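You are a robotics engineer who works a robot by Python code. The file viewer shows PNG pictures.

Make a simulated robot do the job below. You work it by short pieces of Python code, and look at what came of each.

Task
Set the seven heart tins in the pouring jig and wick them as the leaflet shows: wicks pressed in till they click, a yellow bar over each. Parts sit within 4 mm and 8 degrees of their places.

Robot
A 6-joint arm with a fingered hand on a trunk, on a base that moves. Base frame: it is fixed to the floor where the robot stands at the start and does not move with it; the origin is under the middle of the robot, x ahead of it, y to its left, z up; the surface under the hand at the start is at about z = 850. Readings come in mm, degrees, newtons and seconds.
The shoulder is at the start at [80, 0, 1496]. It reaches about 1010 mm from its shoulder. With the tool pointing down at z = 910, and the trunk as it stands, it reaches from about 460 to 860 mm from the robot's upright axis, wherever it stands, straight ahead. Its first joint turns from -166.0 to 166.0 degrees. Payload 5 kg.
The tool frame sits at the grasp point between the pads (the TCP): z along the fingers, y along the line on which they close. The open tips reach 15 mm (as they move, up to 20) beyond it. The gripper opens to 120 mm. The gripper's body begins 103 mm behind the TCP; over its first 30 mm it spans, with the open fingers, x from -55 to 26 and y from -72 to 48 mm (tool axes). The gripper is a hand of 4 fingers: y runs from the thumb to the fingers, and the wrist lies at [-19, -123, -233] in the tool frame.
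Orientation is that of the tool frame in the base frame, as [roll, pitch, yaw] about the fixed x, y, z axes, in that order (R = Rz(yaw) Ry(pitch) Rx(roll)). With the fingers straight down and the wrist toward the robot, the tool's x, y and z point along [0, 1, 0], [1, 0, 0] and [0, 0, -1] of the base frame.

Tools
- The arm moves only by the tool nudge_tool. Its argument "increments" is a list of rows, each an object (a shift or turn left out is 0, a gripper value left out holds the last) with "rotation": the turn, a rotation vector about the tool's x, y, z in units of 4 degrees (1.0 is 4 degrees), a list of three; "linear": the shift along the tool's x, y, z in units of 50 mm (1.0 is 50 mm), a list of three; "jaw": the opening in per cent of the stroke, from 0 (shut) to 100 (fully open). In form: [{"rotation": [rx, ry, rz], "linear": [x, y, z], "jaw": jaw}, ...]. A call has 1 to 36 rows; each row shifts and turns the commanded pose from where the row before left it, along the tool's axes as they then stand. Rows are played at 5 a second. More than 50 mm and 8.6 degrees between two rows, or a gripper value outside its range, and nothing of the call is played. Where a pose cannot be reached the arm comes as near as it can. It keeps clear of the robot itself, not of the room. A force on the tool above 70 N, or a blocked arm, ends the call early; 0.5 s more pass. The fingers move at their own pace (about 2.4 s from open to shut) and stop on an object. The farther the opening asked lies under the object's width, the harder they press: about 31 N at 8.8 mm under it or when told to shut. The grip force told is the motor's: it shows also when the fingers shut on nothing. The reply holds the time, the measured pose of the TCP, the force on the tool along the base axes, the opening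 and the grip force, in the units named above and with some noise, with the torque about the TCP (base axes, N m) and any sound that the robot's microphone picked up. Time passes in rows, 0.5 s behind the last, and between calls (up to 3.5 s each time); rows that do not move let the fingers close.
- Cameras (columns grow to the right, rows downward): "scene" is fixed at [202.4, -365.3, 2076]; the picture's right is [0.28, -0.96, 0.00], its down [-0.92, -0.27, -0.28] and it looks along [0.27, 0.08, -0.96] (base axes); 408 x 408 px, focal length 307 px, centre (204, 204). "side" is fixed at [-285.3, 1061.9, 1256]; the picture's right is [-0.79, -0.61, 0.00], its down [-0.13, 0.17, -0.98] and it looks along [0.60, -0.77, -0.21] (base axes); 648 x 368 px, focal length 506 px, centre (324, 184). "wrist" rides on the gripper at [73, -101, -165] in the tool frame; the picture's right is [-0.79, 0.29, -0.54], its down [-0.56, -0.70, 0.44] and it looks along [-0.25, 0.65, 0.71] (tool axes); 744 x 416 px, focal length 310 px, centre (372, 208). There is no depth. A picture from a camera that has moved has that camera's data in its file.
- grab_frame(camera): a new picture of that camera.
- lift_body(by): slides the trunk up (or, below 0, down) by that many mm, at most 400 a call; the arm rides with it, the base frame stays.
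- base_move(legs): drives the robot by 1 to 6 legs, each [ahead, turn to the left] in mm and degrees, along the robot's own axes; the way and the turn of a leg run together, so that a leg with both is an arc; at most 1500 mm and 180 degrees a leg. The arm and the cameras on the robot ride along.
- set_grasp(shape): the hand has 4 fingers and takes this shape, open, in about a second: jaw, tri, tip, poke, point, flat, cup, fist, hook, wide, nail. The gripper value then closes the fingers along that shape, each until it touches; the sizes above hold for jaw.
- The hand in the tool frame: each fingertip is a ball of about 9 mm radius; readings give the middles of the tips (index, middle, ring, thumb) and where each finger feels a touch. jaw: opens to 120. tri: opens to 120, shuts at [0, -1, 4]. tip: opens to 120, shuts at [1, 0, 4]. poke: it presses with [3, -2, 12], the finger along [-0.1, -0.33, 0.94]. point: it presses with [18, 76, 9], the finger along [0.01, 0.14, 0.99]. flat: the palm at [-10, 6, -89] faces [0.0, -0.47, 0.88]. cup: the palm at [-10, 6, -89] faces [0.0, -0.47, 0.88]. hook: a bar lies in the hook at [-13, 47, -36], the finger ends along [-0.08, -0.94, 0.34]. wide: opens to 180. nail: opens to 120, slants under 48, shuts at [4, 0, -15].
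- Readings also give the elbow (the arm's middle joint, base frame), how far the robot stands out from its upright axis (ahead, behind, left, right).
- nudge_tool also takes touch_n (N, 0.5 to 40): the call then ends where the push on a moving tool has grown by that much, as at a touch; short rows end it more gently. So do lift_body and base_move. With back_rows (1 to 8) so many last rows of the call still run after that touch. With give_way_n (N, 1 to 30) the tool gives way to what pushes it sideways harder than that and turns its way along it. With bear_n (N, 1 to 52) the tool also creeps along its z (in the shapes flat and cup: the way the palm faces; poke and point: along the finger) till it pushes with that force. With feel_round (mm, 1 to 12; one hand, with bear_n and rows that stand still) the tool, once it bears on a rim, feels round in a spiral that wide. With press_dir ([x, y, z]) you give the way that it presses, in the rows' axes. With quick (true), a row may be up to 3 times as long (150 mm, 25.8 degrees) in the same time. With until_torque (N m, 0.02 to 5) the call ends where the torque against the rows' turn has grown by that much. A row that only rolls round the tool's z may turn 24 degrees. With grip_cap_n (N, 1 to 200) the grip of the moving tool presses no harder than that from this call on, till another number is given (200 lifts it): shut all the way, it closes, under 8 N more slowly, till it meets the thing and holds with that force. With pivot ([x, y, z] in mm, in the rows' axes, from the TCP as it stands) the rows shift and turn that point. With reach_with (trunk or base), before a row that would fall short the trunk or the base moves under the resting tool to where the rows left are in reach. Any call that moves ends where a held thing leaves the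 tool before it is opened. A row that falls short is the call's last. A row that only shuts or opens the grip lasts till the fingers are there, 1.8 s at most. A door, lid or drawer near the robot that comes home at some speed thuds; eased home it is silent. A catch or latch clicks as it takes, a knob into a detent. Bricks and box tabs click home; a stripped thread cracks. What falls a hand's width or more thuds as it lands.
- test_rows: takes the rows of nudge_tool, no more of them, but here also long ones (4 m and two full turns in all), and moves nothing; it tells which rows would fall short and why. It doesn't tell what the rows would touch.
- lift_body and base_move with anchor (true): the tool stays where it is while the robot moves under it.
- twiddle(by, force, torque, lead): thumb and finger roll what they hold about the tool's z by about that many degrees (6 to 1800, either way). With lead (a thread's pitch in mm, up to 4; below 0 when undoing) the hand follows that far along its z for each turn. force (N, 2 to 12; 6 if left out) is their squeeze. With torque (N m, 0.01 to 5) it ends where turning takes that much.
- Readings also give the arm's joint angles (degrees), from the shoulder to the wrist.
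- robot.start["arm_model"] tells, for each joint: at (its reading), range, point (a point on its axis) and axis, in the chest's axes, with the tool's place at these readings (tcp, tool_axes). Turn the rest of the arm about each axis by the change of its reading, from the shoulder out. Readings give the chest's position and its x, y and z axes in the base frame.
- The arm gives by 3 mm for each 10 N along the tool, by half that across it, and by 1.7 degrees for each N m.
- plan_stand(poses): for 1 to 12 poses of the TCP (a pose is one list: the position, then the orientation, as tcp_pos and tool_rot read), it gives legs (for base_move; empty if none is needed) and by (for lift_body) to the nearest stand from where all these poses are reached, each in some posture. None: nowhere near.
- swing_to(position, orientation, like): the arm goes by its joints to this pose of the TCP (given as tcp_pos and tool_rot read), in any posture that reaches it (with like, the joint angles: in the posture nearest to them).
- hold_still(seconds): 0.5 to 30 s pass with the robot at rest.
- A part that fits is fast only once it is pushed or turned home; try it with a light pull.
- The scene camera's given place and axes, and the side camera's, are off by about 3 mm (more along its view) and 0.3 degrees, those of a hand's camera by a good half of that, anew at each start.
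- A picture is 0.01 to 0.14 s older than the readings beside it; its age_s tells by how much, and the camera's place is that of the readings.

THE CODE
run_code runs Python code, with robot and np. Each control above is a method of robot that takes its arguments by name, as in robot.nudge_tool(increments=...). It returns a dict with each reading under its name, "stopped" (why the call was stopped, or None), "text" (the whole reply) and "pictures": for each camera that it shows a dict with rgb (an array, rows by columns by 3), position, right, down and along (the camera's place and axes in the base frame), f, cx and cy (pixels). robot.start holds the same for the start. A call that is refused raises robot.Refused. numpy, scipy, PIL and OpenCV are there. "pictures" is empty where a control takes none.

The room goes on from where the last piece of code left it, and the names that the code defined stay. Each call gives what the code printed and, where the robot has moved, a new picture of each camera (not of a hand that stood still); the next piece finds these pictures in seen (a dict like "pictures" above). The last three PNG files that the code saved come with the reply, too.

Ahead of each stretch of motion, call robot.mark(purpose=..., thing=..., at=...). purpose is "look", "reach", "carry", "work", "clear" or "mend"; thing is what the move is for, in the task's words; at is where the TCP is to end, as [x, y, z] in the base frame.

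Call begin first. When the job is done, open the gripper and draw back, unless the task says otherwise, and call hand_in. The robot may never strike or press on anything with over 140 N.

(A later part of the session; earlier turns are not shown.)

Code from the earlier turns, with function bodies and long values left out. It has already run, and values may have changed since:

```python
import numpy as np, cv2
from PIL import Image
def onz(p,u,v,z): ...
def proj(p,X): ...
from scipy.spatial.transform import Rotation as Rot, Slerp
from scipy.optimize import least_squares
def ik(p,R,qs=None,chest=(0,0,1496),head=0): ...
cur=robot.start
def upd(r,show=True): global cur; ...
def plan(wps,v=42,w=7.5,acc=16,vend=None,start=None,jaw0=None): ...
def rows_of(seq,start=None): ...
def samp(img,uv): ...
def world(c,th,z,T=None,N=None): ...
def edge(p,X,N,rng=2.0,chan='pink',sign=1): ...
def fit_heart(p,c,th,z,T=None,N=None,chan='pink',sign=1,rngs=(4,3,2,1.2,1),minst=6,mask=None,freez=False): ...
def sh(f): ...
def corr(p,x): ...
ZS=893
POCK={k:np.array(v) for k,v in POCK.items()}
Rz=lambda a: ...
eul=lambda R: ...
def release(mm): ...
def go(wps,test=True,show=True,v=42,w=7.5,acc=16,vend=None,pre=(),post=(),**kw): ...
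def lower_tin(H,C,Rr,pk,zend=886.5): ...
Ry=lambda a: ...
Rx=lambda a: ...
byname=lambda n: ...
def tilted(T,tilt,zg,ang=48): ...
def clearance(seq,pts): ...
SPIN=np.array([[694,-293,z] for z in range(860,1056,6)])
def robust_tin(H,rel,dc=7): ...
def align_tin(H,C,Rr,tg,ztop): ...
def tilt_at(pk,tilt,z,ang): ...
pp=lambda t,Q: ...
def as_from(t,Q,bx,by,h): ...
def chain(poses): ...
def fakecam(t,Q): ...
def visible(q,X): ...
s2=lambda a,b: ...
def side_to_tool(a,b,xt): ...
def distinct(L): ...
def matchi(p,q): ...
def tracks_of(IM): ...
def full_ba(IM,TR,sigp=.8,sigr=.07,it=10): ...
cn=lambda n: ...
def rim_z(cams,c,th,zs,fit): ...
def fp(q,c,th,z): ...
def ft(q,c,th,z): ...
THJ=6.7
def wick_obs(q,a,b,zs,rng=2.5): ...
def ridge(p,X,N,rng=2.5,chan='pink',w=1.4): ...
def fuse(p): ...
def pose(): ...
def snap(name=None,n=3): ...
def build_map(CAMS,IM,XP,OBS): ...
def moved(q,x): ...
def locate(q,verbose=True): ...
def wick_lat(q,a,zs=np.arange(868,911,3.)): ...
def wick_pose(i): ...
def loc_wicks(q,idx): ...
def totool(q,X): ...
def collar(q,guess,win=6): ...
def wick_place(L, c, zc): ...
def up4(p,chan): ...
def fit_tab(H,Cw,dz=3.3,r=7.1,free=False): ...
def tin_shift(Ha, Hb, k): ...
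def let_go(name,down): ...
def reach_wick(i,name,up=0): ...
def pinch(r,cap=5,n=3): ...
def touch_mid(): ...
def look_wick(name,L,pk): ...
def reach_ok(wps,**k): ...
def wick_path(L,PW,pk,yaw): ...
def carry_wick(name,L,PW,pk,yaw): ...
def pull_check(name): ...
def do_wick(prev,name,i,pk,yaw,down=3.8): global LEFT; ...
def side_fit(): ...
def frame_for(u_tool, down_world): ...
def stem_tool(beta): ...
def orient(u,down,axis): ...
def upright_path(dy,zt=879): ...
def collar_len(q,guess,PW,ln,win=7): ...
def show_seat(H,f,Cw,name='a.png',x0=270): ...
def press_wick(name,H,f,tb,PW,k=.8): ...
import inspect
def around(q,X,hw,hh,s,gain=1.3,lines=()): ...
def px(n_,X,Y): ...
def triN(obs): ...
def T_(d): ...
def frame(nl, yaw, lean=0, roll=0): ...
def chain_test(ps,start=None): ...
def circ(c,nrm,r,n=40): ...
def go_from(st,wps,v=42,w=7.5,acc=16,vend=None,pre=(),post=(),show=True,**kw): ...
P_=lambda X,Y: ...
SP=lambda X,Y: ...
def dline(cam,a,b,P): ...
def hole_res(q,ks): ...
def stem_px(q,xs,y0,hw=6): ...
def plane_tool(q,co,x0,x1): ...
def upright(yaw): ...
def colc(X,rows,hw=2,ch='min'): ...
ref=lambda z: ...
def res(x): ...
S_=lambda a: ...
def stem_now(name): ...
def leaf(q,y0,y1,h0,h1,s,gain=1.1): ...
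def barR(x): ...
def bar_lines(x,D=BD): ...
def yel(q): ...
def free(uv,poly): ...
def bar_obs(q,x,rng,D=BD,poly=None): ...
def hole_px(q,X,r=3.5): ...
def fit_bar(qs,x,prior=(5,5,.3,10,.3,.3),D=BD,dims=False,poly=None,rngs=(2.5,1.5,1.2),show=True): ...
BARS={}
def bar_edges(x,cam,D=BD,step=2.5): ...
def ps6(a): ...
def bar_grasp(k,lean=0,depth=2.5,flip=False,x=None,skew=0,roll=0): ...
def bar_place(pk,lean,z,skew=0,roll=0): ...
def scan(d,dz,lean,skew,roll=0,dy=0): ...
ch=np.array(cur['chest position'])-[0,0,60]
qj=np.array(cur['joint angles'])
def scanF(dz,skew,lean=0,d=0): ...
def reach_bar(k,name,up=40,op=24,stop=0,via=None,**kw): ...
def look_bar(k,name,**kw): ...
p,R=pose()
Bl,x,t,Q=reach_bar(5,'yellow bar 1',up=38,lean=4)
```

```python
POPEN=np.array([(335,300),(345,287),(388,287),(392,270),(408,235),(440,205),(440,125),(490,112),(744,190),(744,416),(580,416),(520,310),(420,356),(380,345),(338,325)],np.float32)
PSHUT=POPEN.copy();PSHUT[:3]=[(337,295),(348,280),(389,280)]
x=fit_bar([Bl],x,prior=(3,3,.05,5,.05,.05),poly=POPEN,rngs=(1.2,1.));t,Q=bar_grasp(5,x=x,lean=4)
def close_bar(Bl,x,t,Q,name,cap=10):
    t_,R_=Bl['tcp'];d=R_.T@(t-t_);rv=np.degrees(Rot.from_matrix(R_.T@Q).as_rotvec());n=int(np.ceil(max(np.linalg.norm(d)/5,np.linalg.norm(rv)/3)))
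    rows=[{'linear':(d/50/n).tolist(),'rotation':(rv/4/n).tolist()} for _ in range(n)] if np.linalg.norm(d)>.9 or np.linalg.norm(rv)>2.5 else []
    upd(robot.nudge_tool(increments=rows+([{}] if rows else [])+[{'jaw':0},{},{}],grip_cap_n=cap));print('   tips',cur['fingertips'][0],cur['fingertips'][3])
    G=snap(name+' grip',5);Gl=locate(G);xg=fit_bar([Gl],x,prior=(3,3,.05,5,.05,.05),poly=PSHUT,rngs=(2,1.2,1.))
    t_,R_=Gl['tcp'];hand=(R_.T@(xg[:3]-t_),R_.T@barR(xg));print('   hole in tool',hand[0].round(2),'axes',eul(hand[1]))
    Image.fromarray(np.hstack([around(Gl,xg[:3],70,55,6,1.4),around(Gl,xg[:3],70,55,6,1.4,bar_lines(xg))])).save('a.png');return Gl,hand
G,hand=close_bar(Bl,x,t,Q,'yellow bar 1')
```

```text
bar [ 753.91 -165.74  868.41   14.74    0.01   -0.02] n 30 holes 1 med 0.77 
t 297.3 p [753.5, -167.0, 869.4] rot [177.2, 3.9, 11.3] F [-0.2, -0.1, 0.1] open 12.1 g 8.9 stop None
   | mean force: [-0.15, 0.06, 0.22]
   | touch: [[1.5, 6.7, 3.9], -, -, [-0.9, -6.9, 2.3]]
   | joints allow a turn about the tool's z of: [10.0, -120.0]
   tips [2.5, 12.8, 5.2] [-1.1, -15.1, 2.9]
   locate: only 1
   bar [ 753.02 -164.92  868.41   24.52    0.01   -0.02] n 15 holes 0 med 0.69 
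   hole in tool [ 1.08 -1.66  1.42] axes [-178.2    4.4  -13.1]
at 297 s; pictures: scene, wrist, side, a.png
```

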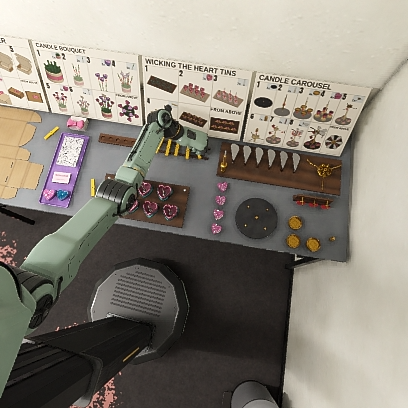

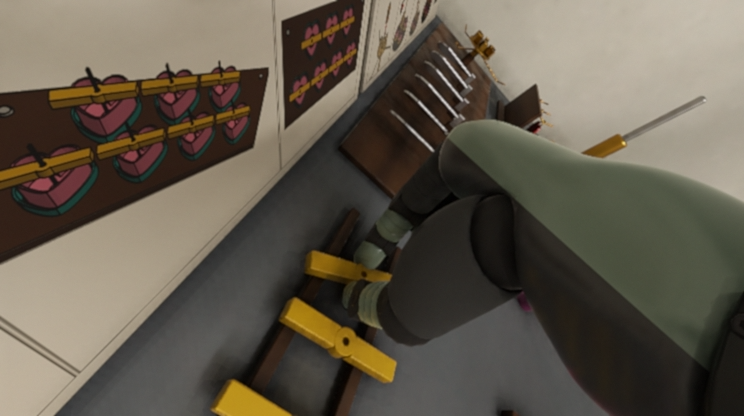

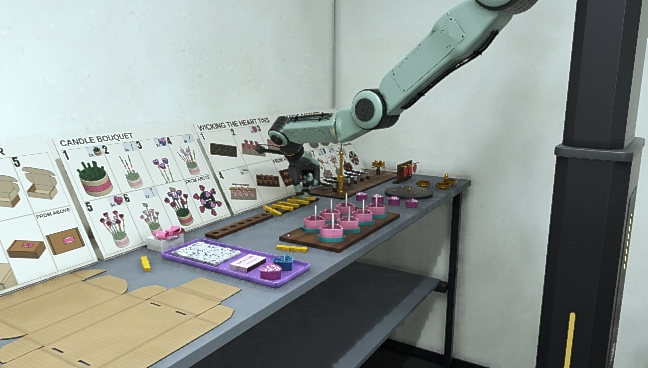

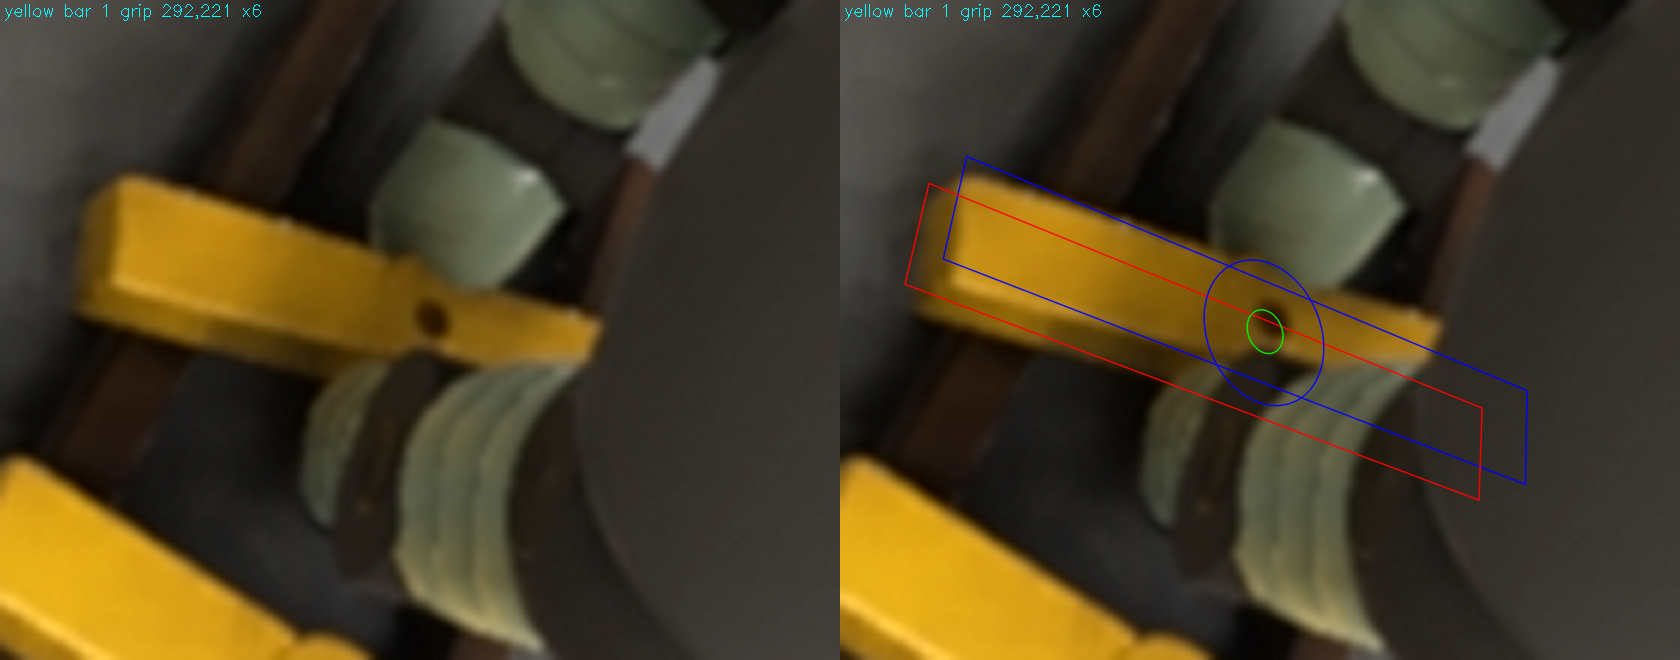

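```python
def hole_find(q,X,rad=6):
    # darkest small blob on the yellow hub near X
    u,v=proj(q,X);f=q['f32'][...,:2].mean(-1);U=cv2.resize(np.log(f+8),None,fx=4,fy=4,interpolation=cv2.INTER_CUBIC)
    x0,y0=int((u-rad-6)*4),int((v-rad-6)*4);n=8*(rad+6);A=U[y0:y0+n,x0:x0+n];Y=up4(yel(q),'ych')[y0:y0+n,x0:x0+n]
    ring=np.min([np.roll(cv2.GaussianBlur(Y,(0,0),2),(int(round(19*np.sin(a))),int(round(17*np.cos(a)))),(0,1)) for a in np.linspace(0,2*np.pi,8,endpoint=False)],0)
    sc=(ring-cv2.GaussianBlur(Y,(0,0),4))[24:-24,24:-24];j=np.array(np.unravel_index(sc.argmax(),sc.shape))+24
    F=cv2.resize(f,None,fx=4,fy=4,interpolation=cv2.INTER_CUBIC)[y0:y0+n,x0:x0+n];yy,xx=np.indices(F.shape);c=j.astype(float)
    for it in range(4):
        rr=np.hypot(yy-c[0],xx-c[1]);m=(rr>16)&(rr<20);Am=np.c_[np.ones(m.sum()),yy[m]-c[0],xx[m]-c[1]];co=np.linalg.lstsq(Am,F[m],rcond=None)[0];bg=co[0]+co[1]*(yy-c[0])+co[2]*(xx-c[1])
        dk=(1-F/bg)*(rr<17);w=np.clip(dk/dk.max()-.2,0,.4);c=np.array([(yy*w).sum(),(xx*w).sum()])/w.sum()
    return np.array([(x0+c[1]+.5)/4,(y0+c[0]+.5)/4]),sc.max()
def hole_px(q,X,r=3.5):
    u,v=proj(q,X)
    if not(14<u<730 and 14<v<402): return None,0
    h,s=hole_find(q,X);return h,(100 if s>6 else 0)
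def fit_bar1(q,x,prior=(3,3,.05,8,.05,.05),poly=PSHUT,span=30,show=True):
    x=np.array(x,float);h,s=hole_find(q,x[:3])
    if s>6: x[:3]=onz(q,*h,x[2])
    best=[]
    for dy in np.arange(-span,span+.1,1.5):
        y=x.copy();y[3]+=dy;P,T,O=bar_edges(y,None);Rb=barR(y);X=P@Rb.T+y[:3];N=O@Rb.T;uv=proj(q,X);ok=free(uv,poly);U=up4(yel(q),'ych')
        best.append((((samp(U,proj(q,X-.9*N)*4)-samp(U,proj(q,X+.9*N)*4))*ok).sum(),dy))
    x[3]+=max(best)[1];return fit_bar([q],x,prior=prior,poly=poly,rngs=(1.2,.9),show=show)
src=inspect.getsource(fit_bar).replace(" and free([h[0]],HP2 if poly is None else poly)[0]","").replace("ok=(st>6)","ok=(st>3)");exec(src)
exec(inspect.getsource(bar_obs).replace("st>6","st>2.5"))
print(hole_find(G,np.array([753,-165,868.4])))
xg=fit_bar1(G,[753.5,-165.5,868.4,25,0,0]);xg2=fit_bar1(G,xg,prior=(3,3,.05,8,5,8),span=0)
t_,R_=G['tcp'];hand=(R_.T@(xg[:3]-t_),R_.T@barR(xg));print('   hole in tool',hand[0].round(2),'axes',eul(hand[1]))
Image.fromarray(np.hstack([around(G,xg[:3],60,45,7,1.6,bar_lines(xg)),around(G,xg[:3],60,45,7,1.6,bar_lines(xg2))])).save('a.png')
```

```text
(array([364.14051992, 274.29336691]), np.float32(13.644108))
   bar [ 753.08 -166.66  868.42   30.17   -0.01   -0.01] n 32 holes 1 med 0.94 
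   bar [ 752.96 -166.66  868.42   29.52   -0.86   -4.49] n 32 holes 1 med 0.55 
   hole in tool [0.8  0.05 1.52] axes [-178.7    4.6  -18.8]
at 297 s; pictures: a.png
```

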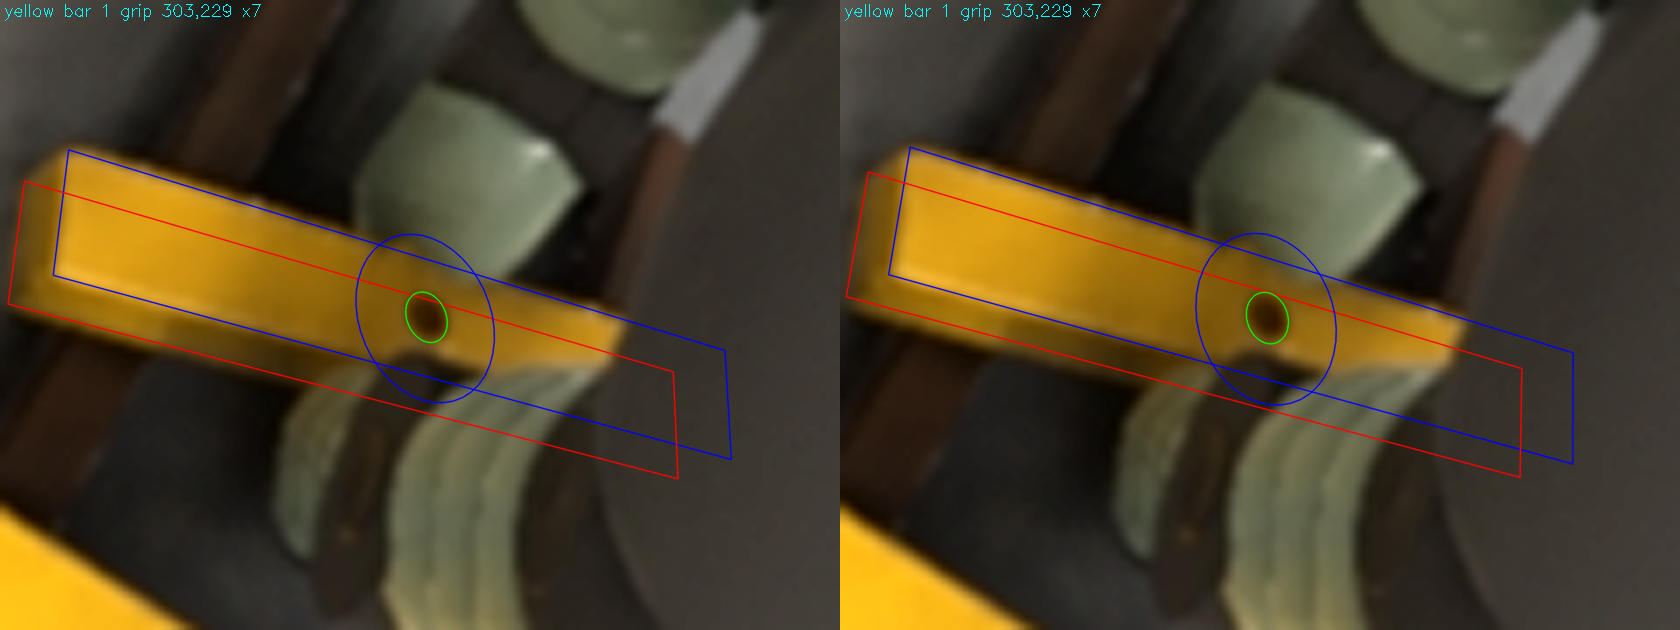

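```python
ZW=927.0
def hand_pose(hand,c,z,yaw=96.7,flip=False): Q=Rz(yaw+(180 if flip else 0))@hand[1].T;return np.r_[c,z]-Q@hand[0],Q
def xof(q,hand):
    t_,R_=q['tcp'];e=Rot.from_matrix(R_@hand[1]).as_euler('xyz',degrees=True);return np.r_[t_+R_@hand[0],e[2],-e[1],e[0]]
def carry_bar(hand,pk,name,flip=False,lift=30,via=None):
    t,Q=hand_pose(hand,POCK[pk],ZW+13,flip=flip);p,R=pose();S_=Slerp([0,1],Rot.from_matrix([R,Q]))
    robot.mark(purpose='carry',thing=name,at=(t-[0,0,35]).tolist())
    if via is None:
        via=[]
        if pk[0]=='F': via=[(np.r_[(np.array([590,0])+[0,(p[1]+t[1])/2]),t[2]+20],S_(.6).as_matrix(),40)]
    wps=[(p+[0,0,lift],R,16)]+via+[(t+[0,0,18],Q,10),(t,Q,0)]
    go(wps,v=40,w=7,acc=10,vend=4)
    return look_thread(hand,pk,name+' hover',flip)
def look_thread(hand,pk,name,flip=False,poly=None):
    poly=PSHUT if poly is None else poly
    H=snap(name,6);x=fit_bar1(H,xof(H,hand),prior=(3,3,.05,8,.05,.05),span=6,poly=poly);t_,R_=H['tcp'];h2=(R_.T@(x[:3]-t_),R_.T@barR(x));print('   hole in tool',h2[0].round(2),eul(h2[1]))
    bl=bar_lines(x);hull=cv2.convexHull(proj(H,np.vstack([l[0] for l in bl])).astype(np.float32))[:,0]
    mk_=lambda p,uv:free(uv,poly)&free(uv,hull)&free(uv,np.array([(350,240),(385,195),(440,130),(440,210),(392,272),(355,272)],np.float32))
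    f=fit_heart(H,POCK[pk],THJ,ZS,mask=mk_)
    zs=np.arange(874,924,2.);X=np.array([np.r_[f['c'],z] for z in zs]);N=np.cross(X-H['position'],[0,0,1.]);N/=np.linalg.norm(N,axis=1)[:,None]
    o,st,uv=ridge(H,X,N,2.5,'lum',3.0);ok=(st>12)&free(proj(H,X),poly)&free(proj(H,X),hull)
    lat=np.median(o[ok]) if ok.sum()>2 else 0;n2=N[0,:2];al=np.array([-n2[1],n2[0]])
    print('   tin',sh(f),'| stem lat',np.round(lat,2),'n',ok.sum(),'z',zs[ok][[0,-1]] if ok.any() else None,'dir',n2.round(2))
    w=f['c']+lat*n2;hb=x[:3]-8*barR(x)[:,2];print('   hole - wick',(hb[:2]-w).round(2),'gap',(hb[2]-ZW).round(1),'bar yaw',x[3].round(1),'tilt',x[4:].round(1))
    Image.fromarray(np.hstack([around(H,np.r_[w,910],60,55,7,1.4),around(H,np.r_[w,910],60,55,7,1.4,bl+[(world(f['c'],f['th'],ZS)[0],(0,255,0)),([np.r_[w,870.4],np.r_[w,ZW]],(0,255,255))])])).save('a.png')
    return H,h2,f,w
H,h2,f,w=carry_bar(hand,'B3','yellow bar 1')
```

```text
t 301.4 p [530.1, -90.7, 943.2] rot [177.0, 4.4, 77.7] F [-0.5, -0.2, 0.4] open 13.0 g 9.5 stop None
   | touch: [[3.6, 6.4, 3.8], -, -, [1.0, -7.2, 3.1]]
   | joints allow a turn about the tool's z of: [80.0, -80.0]
   rows 18 err [ 0.5 -0.8  1. ]
   bar [530.18 -89.33 941.03  91.98  -0.44  -0.12] n 26 holes 0 med 0.39 
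   hole in tool [0.95 0.07 1.5 ] [-178.3    4.5  -14.2]
   tin c [527.7  -89.22] th 6.65 z 893.0 n 32 rms 0.17 | stem lat -0.2 n 20 z [874. 912.] dir [-0.77 -0.63]
   hole - wick [ 2.34 -0.3 ] gap 6.0 bar yaw 92.0 tilt [-0.4 -0.1]
at 301 s; pictures: scene, wrist, side, a.png
```

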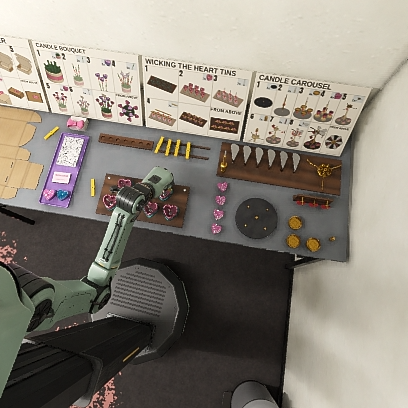

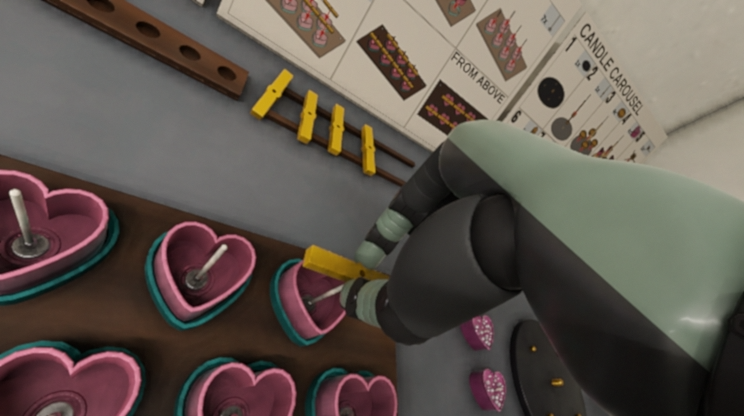

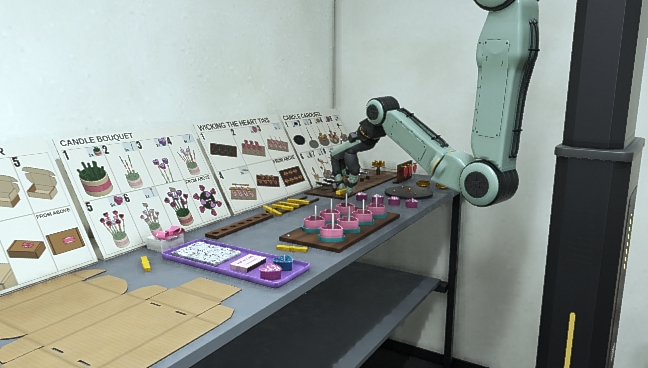

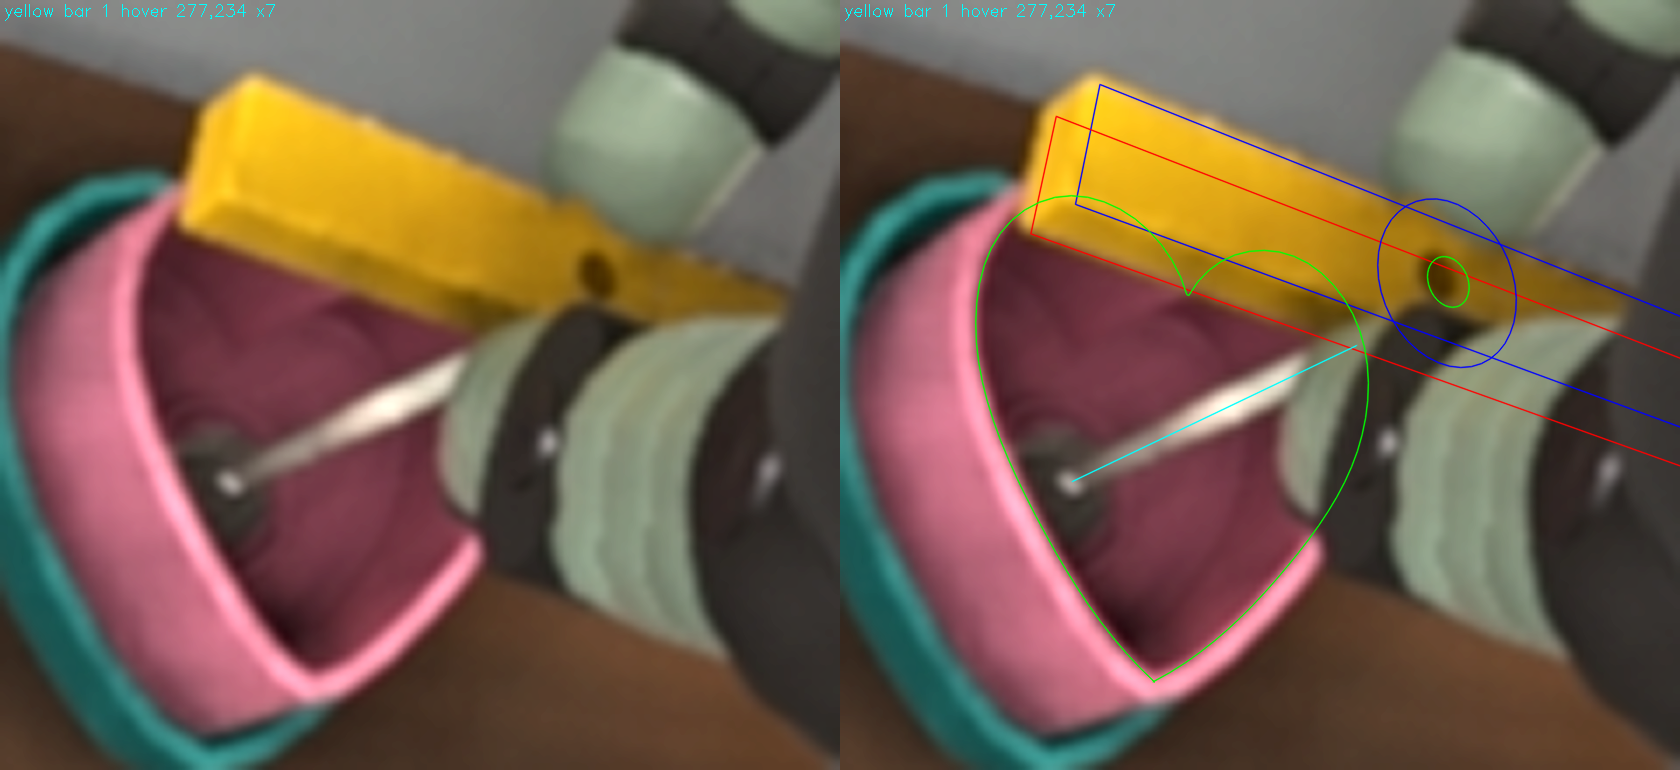

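```python
def logch(q):
    if 'up_lg' not in q: q['up_lg']=cv2.resize((np.log(q['f32'][...,:2].mean(-1)+6)*60).astype(np.float32),None,fx=4,fy=4,interpolation=cv2.INTER_CUBIC)
    return q
def hole_find(q,X,rad=5,ret=False):
    u,v=proj(q,X);logch(q);x0,y0=int((u-rad-6)*4),int((v-rad-6)*4);n=8*(rad+6);A=q['up_lg'][y0:y0+n,x0:x0+n];k=205/np.linalg.norm(X-q['position'])
    F=cv2.resize(q['f32'][int(v-rad-8):int(v+rad+9),int(u-rad-8):int(u+rad+9)],None,fx=4,fy=4,interpolation=cv2.INTER_CUBIC);ox,oy=x0-4*int(u-rad-8),y0-4*int(v-rad-8);F=F[oy:oy+n,ox:ox+n]
    sat=cv2.GaussianBlur((F[...,0]-F[...,2])/(F[...,0]+4),(0,0),2)
    G_=cv2.GaussianBlur(A,(0,0),2);ring=np.sort([np.roll(G_,(int(round(19*k*np.sin(a))),int(round(17*k*np.cos(a)))),(0,1)) for a in np.linspace(0,2*np.pi,12,endpoint=False)],0)[3]
    sc=((ring-cv2.GaussianBlur(A,(0,0),4))*(sat>.6))[24:-24,24:-24];j=np.array(np.unravel_index(sc.argmax(),sc.shape))+24
    c=onz(q,(x0+j[1]+.5)/4,(y0+j[0]+.5)/4,X[2]);r=2.1;q['up_l2']=q.get('up_l2',None) if 'up_l2' in q else cv2.resize(q['f32'][...,:2].mean(-1).astype(np.float32),None,fx=4,fy=4,interpolation=cv2.INTER_CUBIC)
    a=np.linspace(0,2*np.pi,24,endpoint=False);N=np.c_[np.cos(a),np.sin(a),0*a]
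    for rng in (1.2,.9,.9):
        o,st,uv=edge(q,c+r*N,N,rng,'l2');ok=st>max(2.,.35*np.median(st));J=np.c_[N[:,:2],np.ones(24)]
        if ok.sum()<8: return proj(q,c),0
        s=least_squares(lambda x:np.r_[(J@x-o)[ok],(r+x[2]-2.1)*1.],np.zeros(3),loss='cauchy',f_scale=.2);c=c+np.r_[s.x[:2],0];r+=s.x[2]
    if ret: print('   hole r',round(r,2),'n',ok.sum(),'score',round(float(sc.max()),1))
    return proj(q,c),sc.max()
def look_again(H,hand,pk,poly=PSHUT):
    x=fit_bar1(H,xof(H,hand),prior=(3,3,.05,8,.05,.05),span=9,poly=poly);hp,hs=hole_find(H,x[:3],ret=True)
    if hs>6: x[:3]=onz(H,*hp,x[2])
    t_,R_=H['tcp'];h2=(R_.T@(x[:3]-t_),R_.T@barR(x));print('   hole in tool',h2[0].round(2),eul(h2[1]))
    bl=bar_lines(x);hull=cv2.convexHull(proj(H,np.vstack([l[0] for l in bl])).astype(np.float32))[:,0]
    mk_=lambda p,uv:free(uv,poly)&free(uv,hull)&free(uv,np.array([(350,240),(385,195),(440,130),(440,210),(392,272),(355,272)],np.float32))
    f=fit_heart(H,POCK[pk],THJ,ZS,mask=mk_)
    zs=np.arange(874,924,2.);X=np.array([np.r_[f['c'],z] for z in zs]);N=np.cross(X-H['position'],[0,0,1.]);N/=np.linalg.norm(N,axis=1)[:,None]
    o,st,uv=ridge(H,X,N,2.5,'lum',3.0);ok=(st>12)&free(proj(H,X),poly)&free(proj(H,X),hull)
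    lat=np.median(o[ok][-10:]) if ok.sum()>2 else 0;n2=N[0,:2];al=np.array([-n2[1],n2[0]])
    L,uvc,sc=collar(H,totool(H,np.r_[f['c'],870.4]),3);cw=(t_+R_@L)[:2]-f['c']
    print('   tin',sh(f),'| stem lat',np.round(lat,2),o[ok].round(1).tolist(),'dir',n2.round(2),'| collar lat/along',(cw@n2).round(2),(cw@al).round(2),round(sc))
    w=f['c']+lat*n2+(.5*(cw@al)*al if sc>25 and np.linalg.norm(cw)<1.6 else 0);hb=x[:3]-8*barR(x)[:,2];print('   hole - wick',(hb[:2]-w).round(2),'gap',(hb[2]-ZW).round(1),'bar yaw',x[3].round(1),'tilt',x[4:].round(1))
    Image.fromarray(np.hstack([around(H,np.r_[w,910],60,55,7,1.4),around(H,np.r_[w,910],60,55,7,1.4,bl+[(world(f['c'],f['th'],ZS)[0],(0,255,0)),([np.r_[w,870.4],np.r_[w,ZW]],(0,255,255))])])).save('a.png')
    return H,h2,f,w
def look_thread(hand,pk,name,flip=False,poly=PSHUT): return look_again(snap(name,6),hand,pk,poly)
H,h2,f,w=look_again(H,hand,'B3')
print(hole_find(G,xg[:3],ret=True));fit_bar1(H,xof(H,h2),prior=(3,3,3,8,5,8),span=0)
```

```text
bar [530.15 -87.85 941.03  91.97  -0.45  -0.12] n 30 holes 1 med 0.87 
   hole r 2.1 n 24 score 32.3
   hole in tool [ 2.3  -0.06  1.39] [-178.3    4.5  -14.1]
   tin c [527.7  -89.22] th 6.65 z 893.0 n 32 rms 0.17 | stem lat -0.3 [-0.2, -0.2, -0.3, -0.2, -0.2, -0.1, -0.0, -0.2, -0.2, -0.2, -0.3, -0.2, -0.3, -0.3, -0.4, -0.2, -0.3, -0.2, -0.2, -0.3] dir [-0.77 -0.63] | collar lat/along -0.09 -0.32 41
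   hole - wick [2.52 0.86] gap 6.0 bar yaw 92.0 tilt [-0.5 -0.1]
   hole r 2.06 n 24 score 43.4
(array([364.07443803, 274.30369944]), np.float32(43.36783))
   bar [528.38 -85.89 944.11  92.36   0.37  -0.67] n 28 holes 1 med 0.43
at 301 s; pictures: a.png
```

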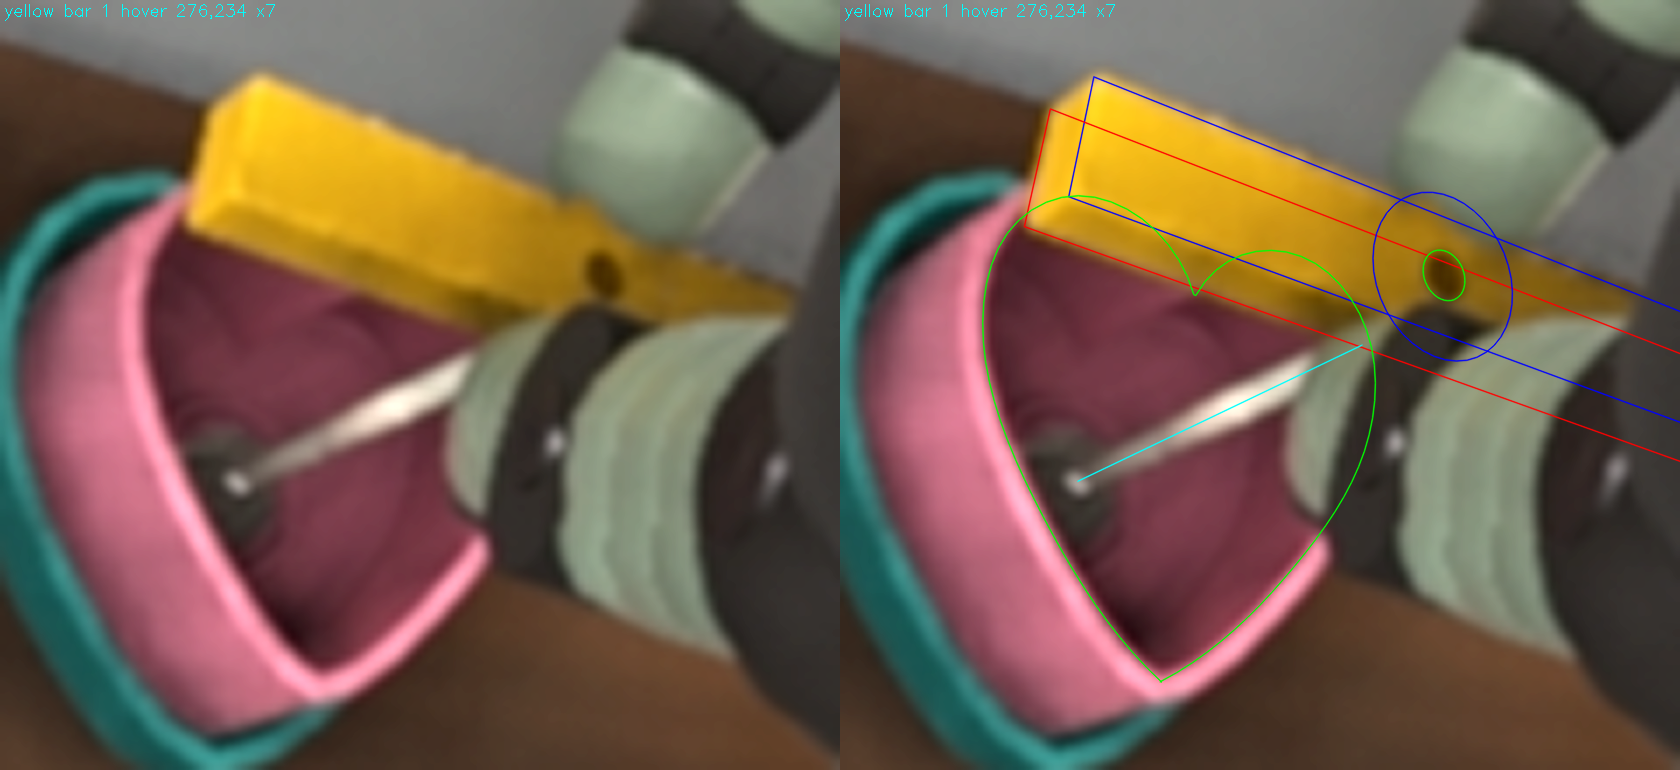

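```python
def align(H,h2,w,gap,flip=False,**kw):
    t,Q=hand_pose(h2,w,ZW+8+gap,flip=flip);go_from(H['tcp'],[(t,Q,0)],v=3,w=2.5,acc=3,**kw)
align(H,h2,w,2.0)
H,h2,f,w=look_thread(h2,'B3','yellow bar 1 hover2')
```

```text
t 302.3 p [527.2, -90.1, 937.3] rot [177.0, 3.9, 82.3] F [-0.3, -0.2, 0.2] open 12.2 g 10.2 stop None
   | touch: [[2.3, 7.3, 3.8], -, -, [-0.5, -6.7, 2.7]]
   | joints allow a turn about the tool's z of: [80.0, -80.0]
   rows 3
   bar [527.4  -89.33 936.05  99.5   -0.01  -0.27] n 27 holes 1 med 0.94 
   hole r 2.06 n 24 score 34.6
   hole in tool [1.77 0.23 1.43] [-178.5    4.5  -17. ]
   tin c [527.86 -89.74] th 6.19 z 893.0 n 25 rms 0.13 | stem lat -0.55 [-0.5, -0.4, -0.3, -0.3, -0.3, -0.3, -0.3, -0.3, -0.3, -0.4, -0.5, -0.6, -0.6, -0.4, -0.6, -0.5, -0.5, -0.6, -0.6, -0.4] dir [-0.7  -0.71] | collar lat/along -0.27 -0.29 39
   hole - wick [-0.51 -0.1 ] gap 1.1 bar yaw 99.5 tilt [-0.  -0.3]
at 302 s; pictures: scene, wrist, side, a.png
```

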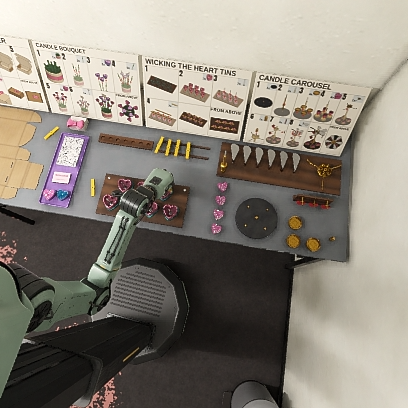

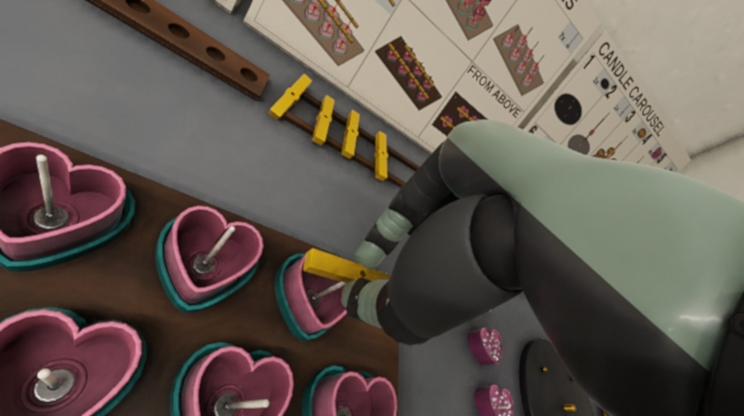

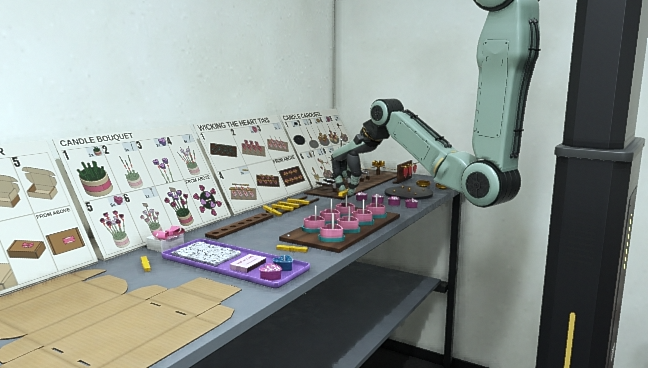

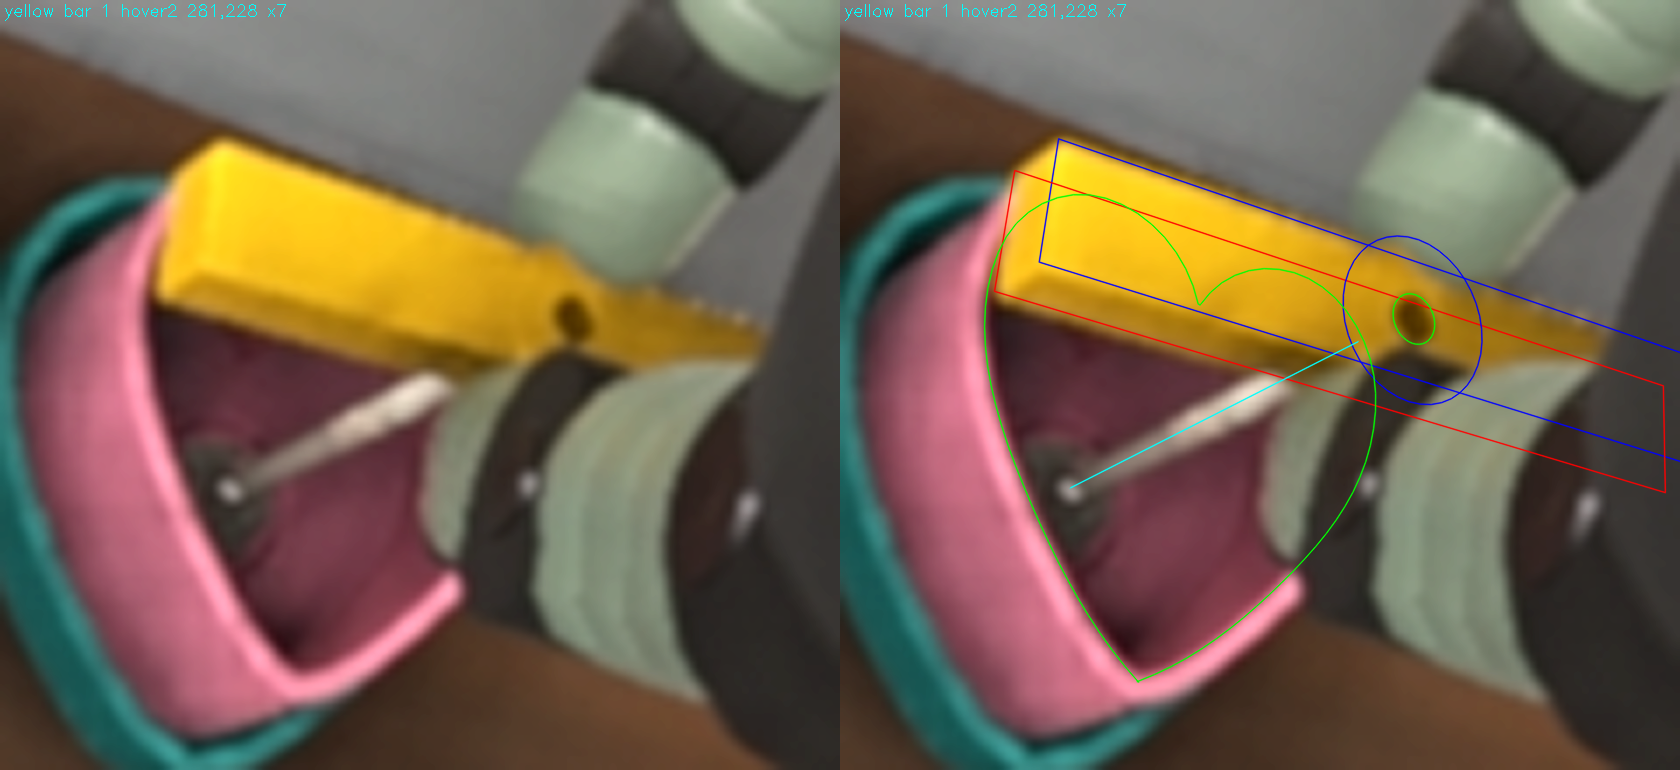

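```python
def thread(H,h2,w,name,flip=False,zend=903.5,yaw=96.7,tn=2.0):
    t1,Q1=hand_pose(h2,w,ZW+8.3,flip=flip,yaw=yaw);t2,Q2=hand_pose(h2,w,zend,flip=flip,yaw=yaw)
    robot.mark(purpose='carry',thing=name,at=t2.tolist());st=H['tcp']
    seq=plan([(t1,Q1,0)],3,3,3,start=st)+[(t1-[0,0,d],Q1,None) for d in (1.2,3.)]
    seq+=plan([(t2,Q2,0)],4.8,3,6,1.5,start=seq[-1][:2]);rows=rows_of(seq,start=st)
    assert 'every row' in robot.test_rows(increments=rows)['text']
    upd(robot.nudge_tool(increments=rows,touch_n=tn));D=snap(name+' down',5);x=fit_bar1(D,xof(D,h2),prior=(3,3,.05,8,.05,.05),span=12);print('   rows',len(rows),'bar bottom z',(x[2]-8).round(1))
    Image.fromarray(np.hstack([around(D,x[:3]-[0,0,10],60,55,7,1.4),around(D,x[:3]-[0,0,10],60,55,7,1.4,bar_lines(x))])).save('a.png');return D,x
D,x=thread(H,h2,w,'yellow bar 1')
```

```text
t 305.1 p [528.0, -90.8, 904.3] rot [177.6, 3.8, 79.7] F [0.5, 0.0, 0.6] open 13.7 g 10.1 stop None
   | touch: [[2.4, 7.1, 4.4], -, -, [0.1, -7.1, 2.7]]
   | joints allow a turn about the tool's z of: [90.0, -90.0]
   bar [528.48 -88.64 902.69  96.27   0.32   0.36] n 31 holes 1 med 1.25 
   rows 12 bar bottom z 894.7
at 305 s; pictures: scene, wrist, side, a.png
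```

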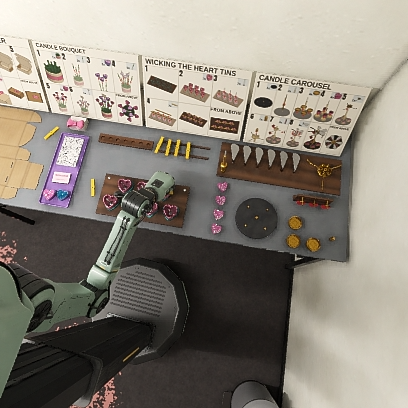

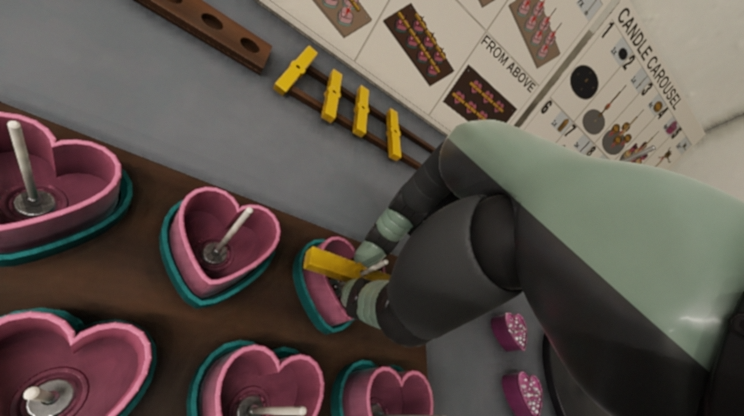

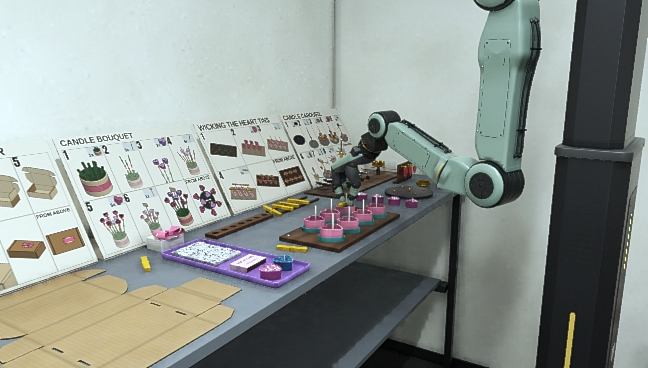

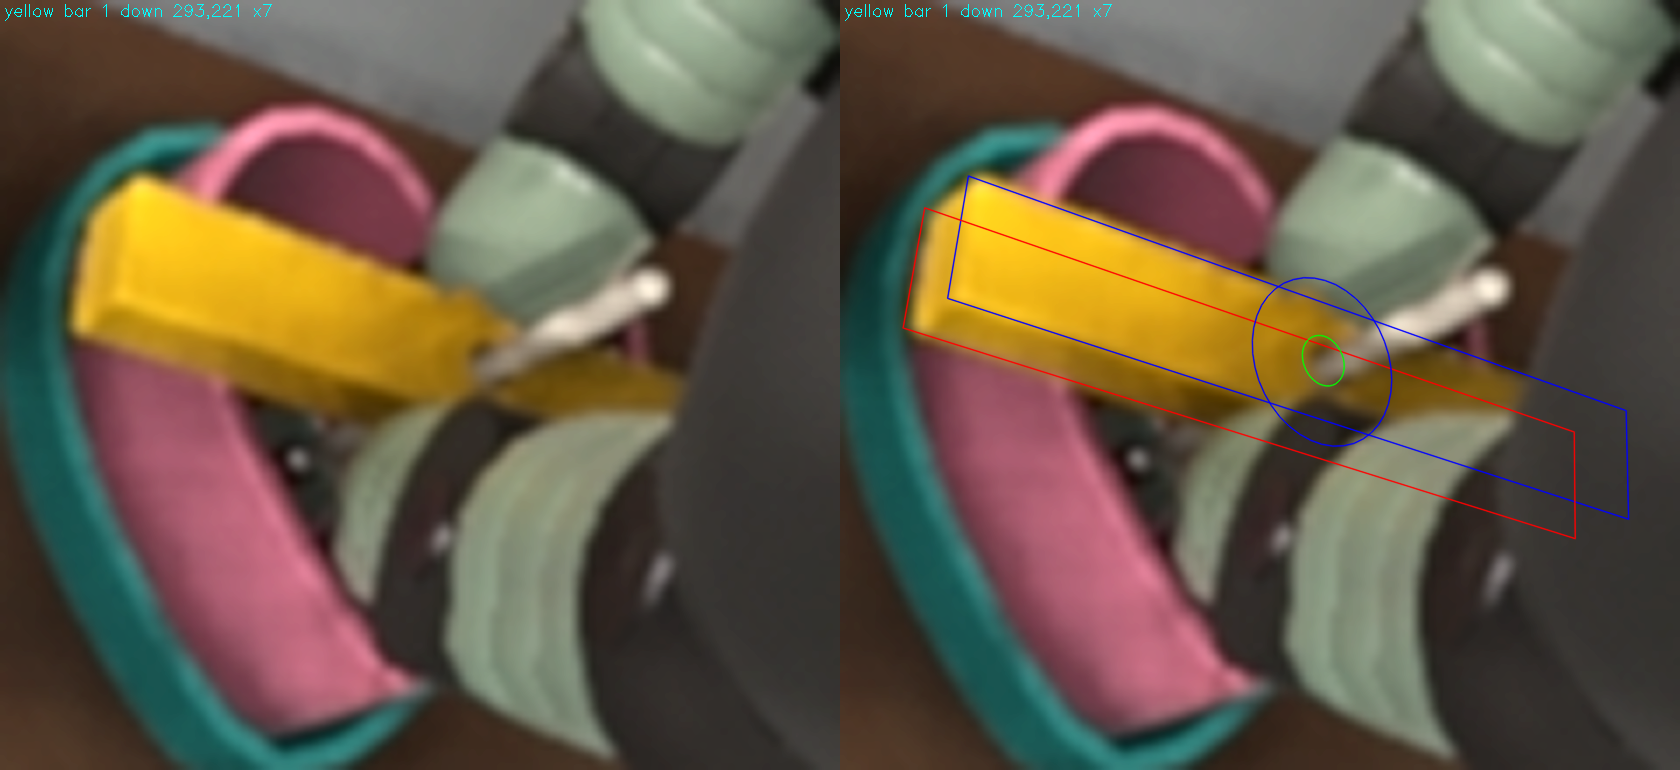

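```python
def drop_bar(D,x,name,pk,op=19):
    t_,R_=D['tcp'];dz=float(np.clip(x[2]-901.2,0,2));robot.mark(purpose='clear',thing=name,at=(t_+[0,0,40]).tolist())
    upd(robot.nudge_tool(increments=[{'linear':(R_.T@[0,0,-dz]/50).tolist()},{'jaw':op/1.2},{}]))
    E=snap(name+' free',5);y=fit_bar1(E,np.r_[x[:2],901,x[3],0,0],prior=(3,3,.05,8,.05,.05),span=21,poly=POPEN)
    Image.fromarray(np.hstack([around(E,y[:3]-[0,0,10],60,55,7,1.4),around(E,y[:3]-[0,0,10],60,55,7,1.4,bar_lines(y)+[(world(POCK[pk],THJ,ZS)[0],(0,255,0))])])).save('a.png');return E,y
E,y=drop_bar(D,x,'yellow bar 1','B3')
```

```text
t 306.6 p [528.6, -91.6, 903.1] rot [177.6, 3.9, 79.7] F [0.4, -2.0, 1.7] open 20.5 g 0.1 stop None
   | mean force: [0.79, -0.58, 1.15]
   | touch: [[5.6, 17.9, 10.5], -, -, [4.0, -20.2, 8.5]]
   | joints allow a turn about the tool's z of: [90.0, -90.0]
   bar [529.54 -88.72 901.02  96.21  -0.01  -0.01] n 34 holes 1 med 1.21
at 307 s; pictures: scene, wrist, side, a.png
```

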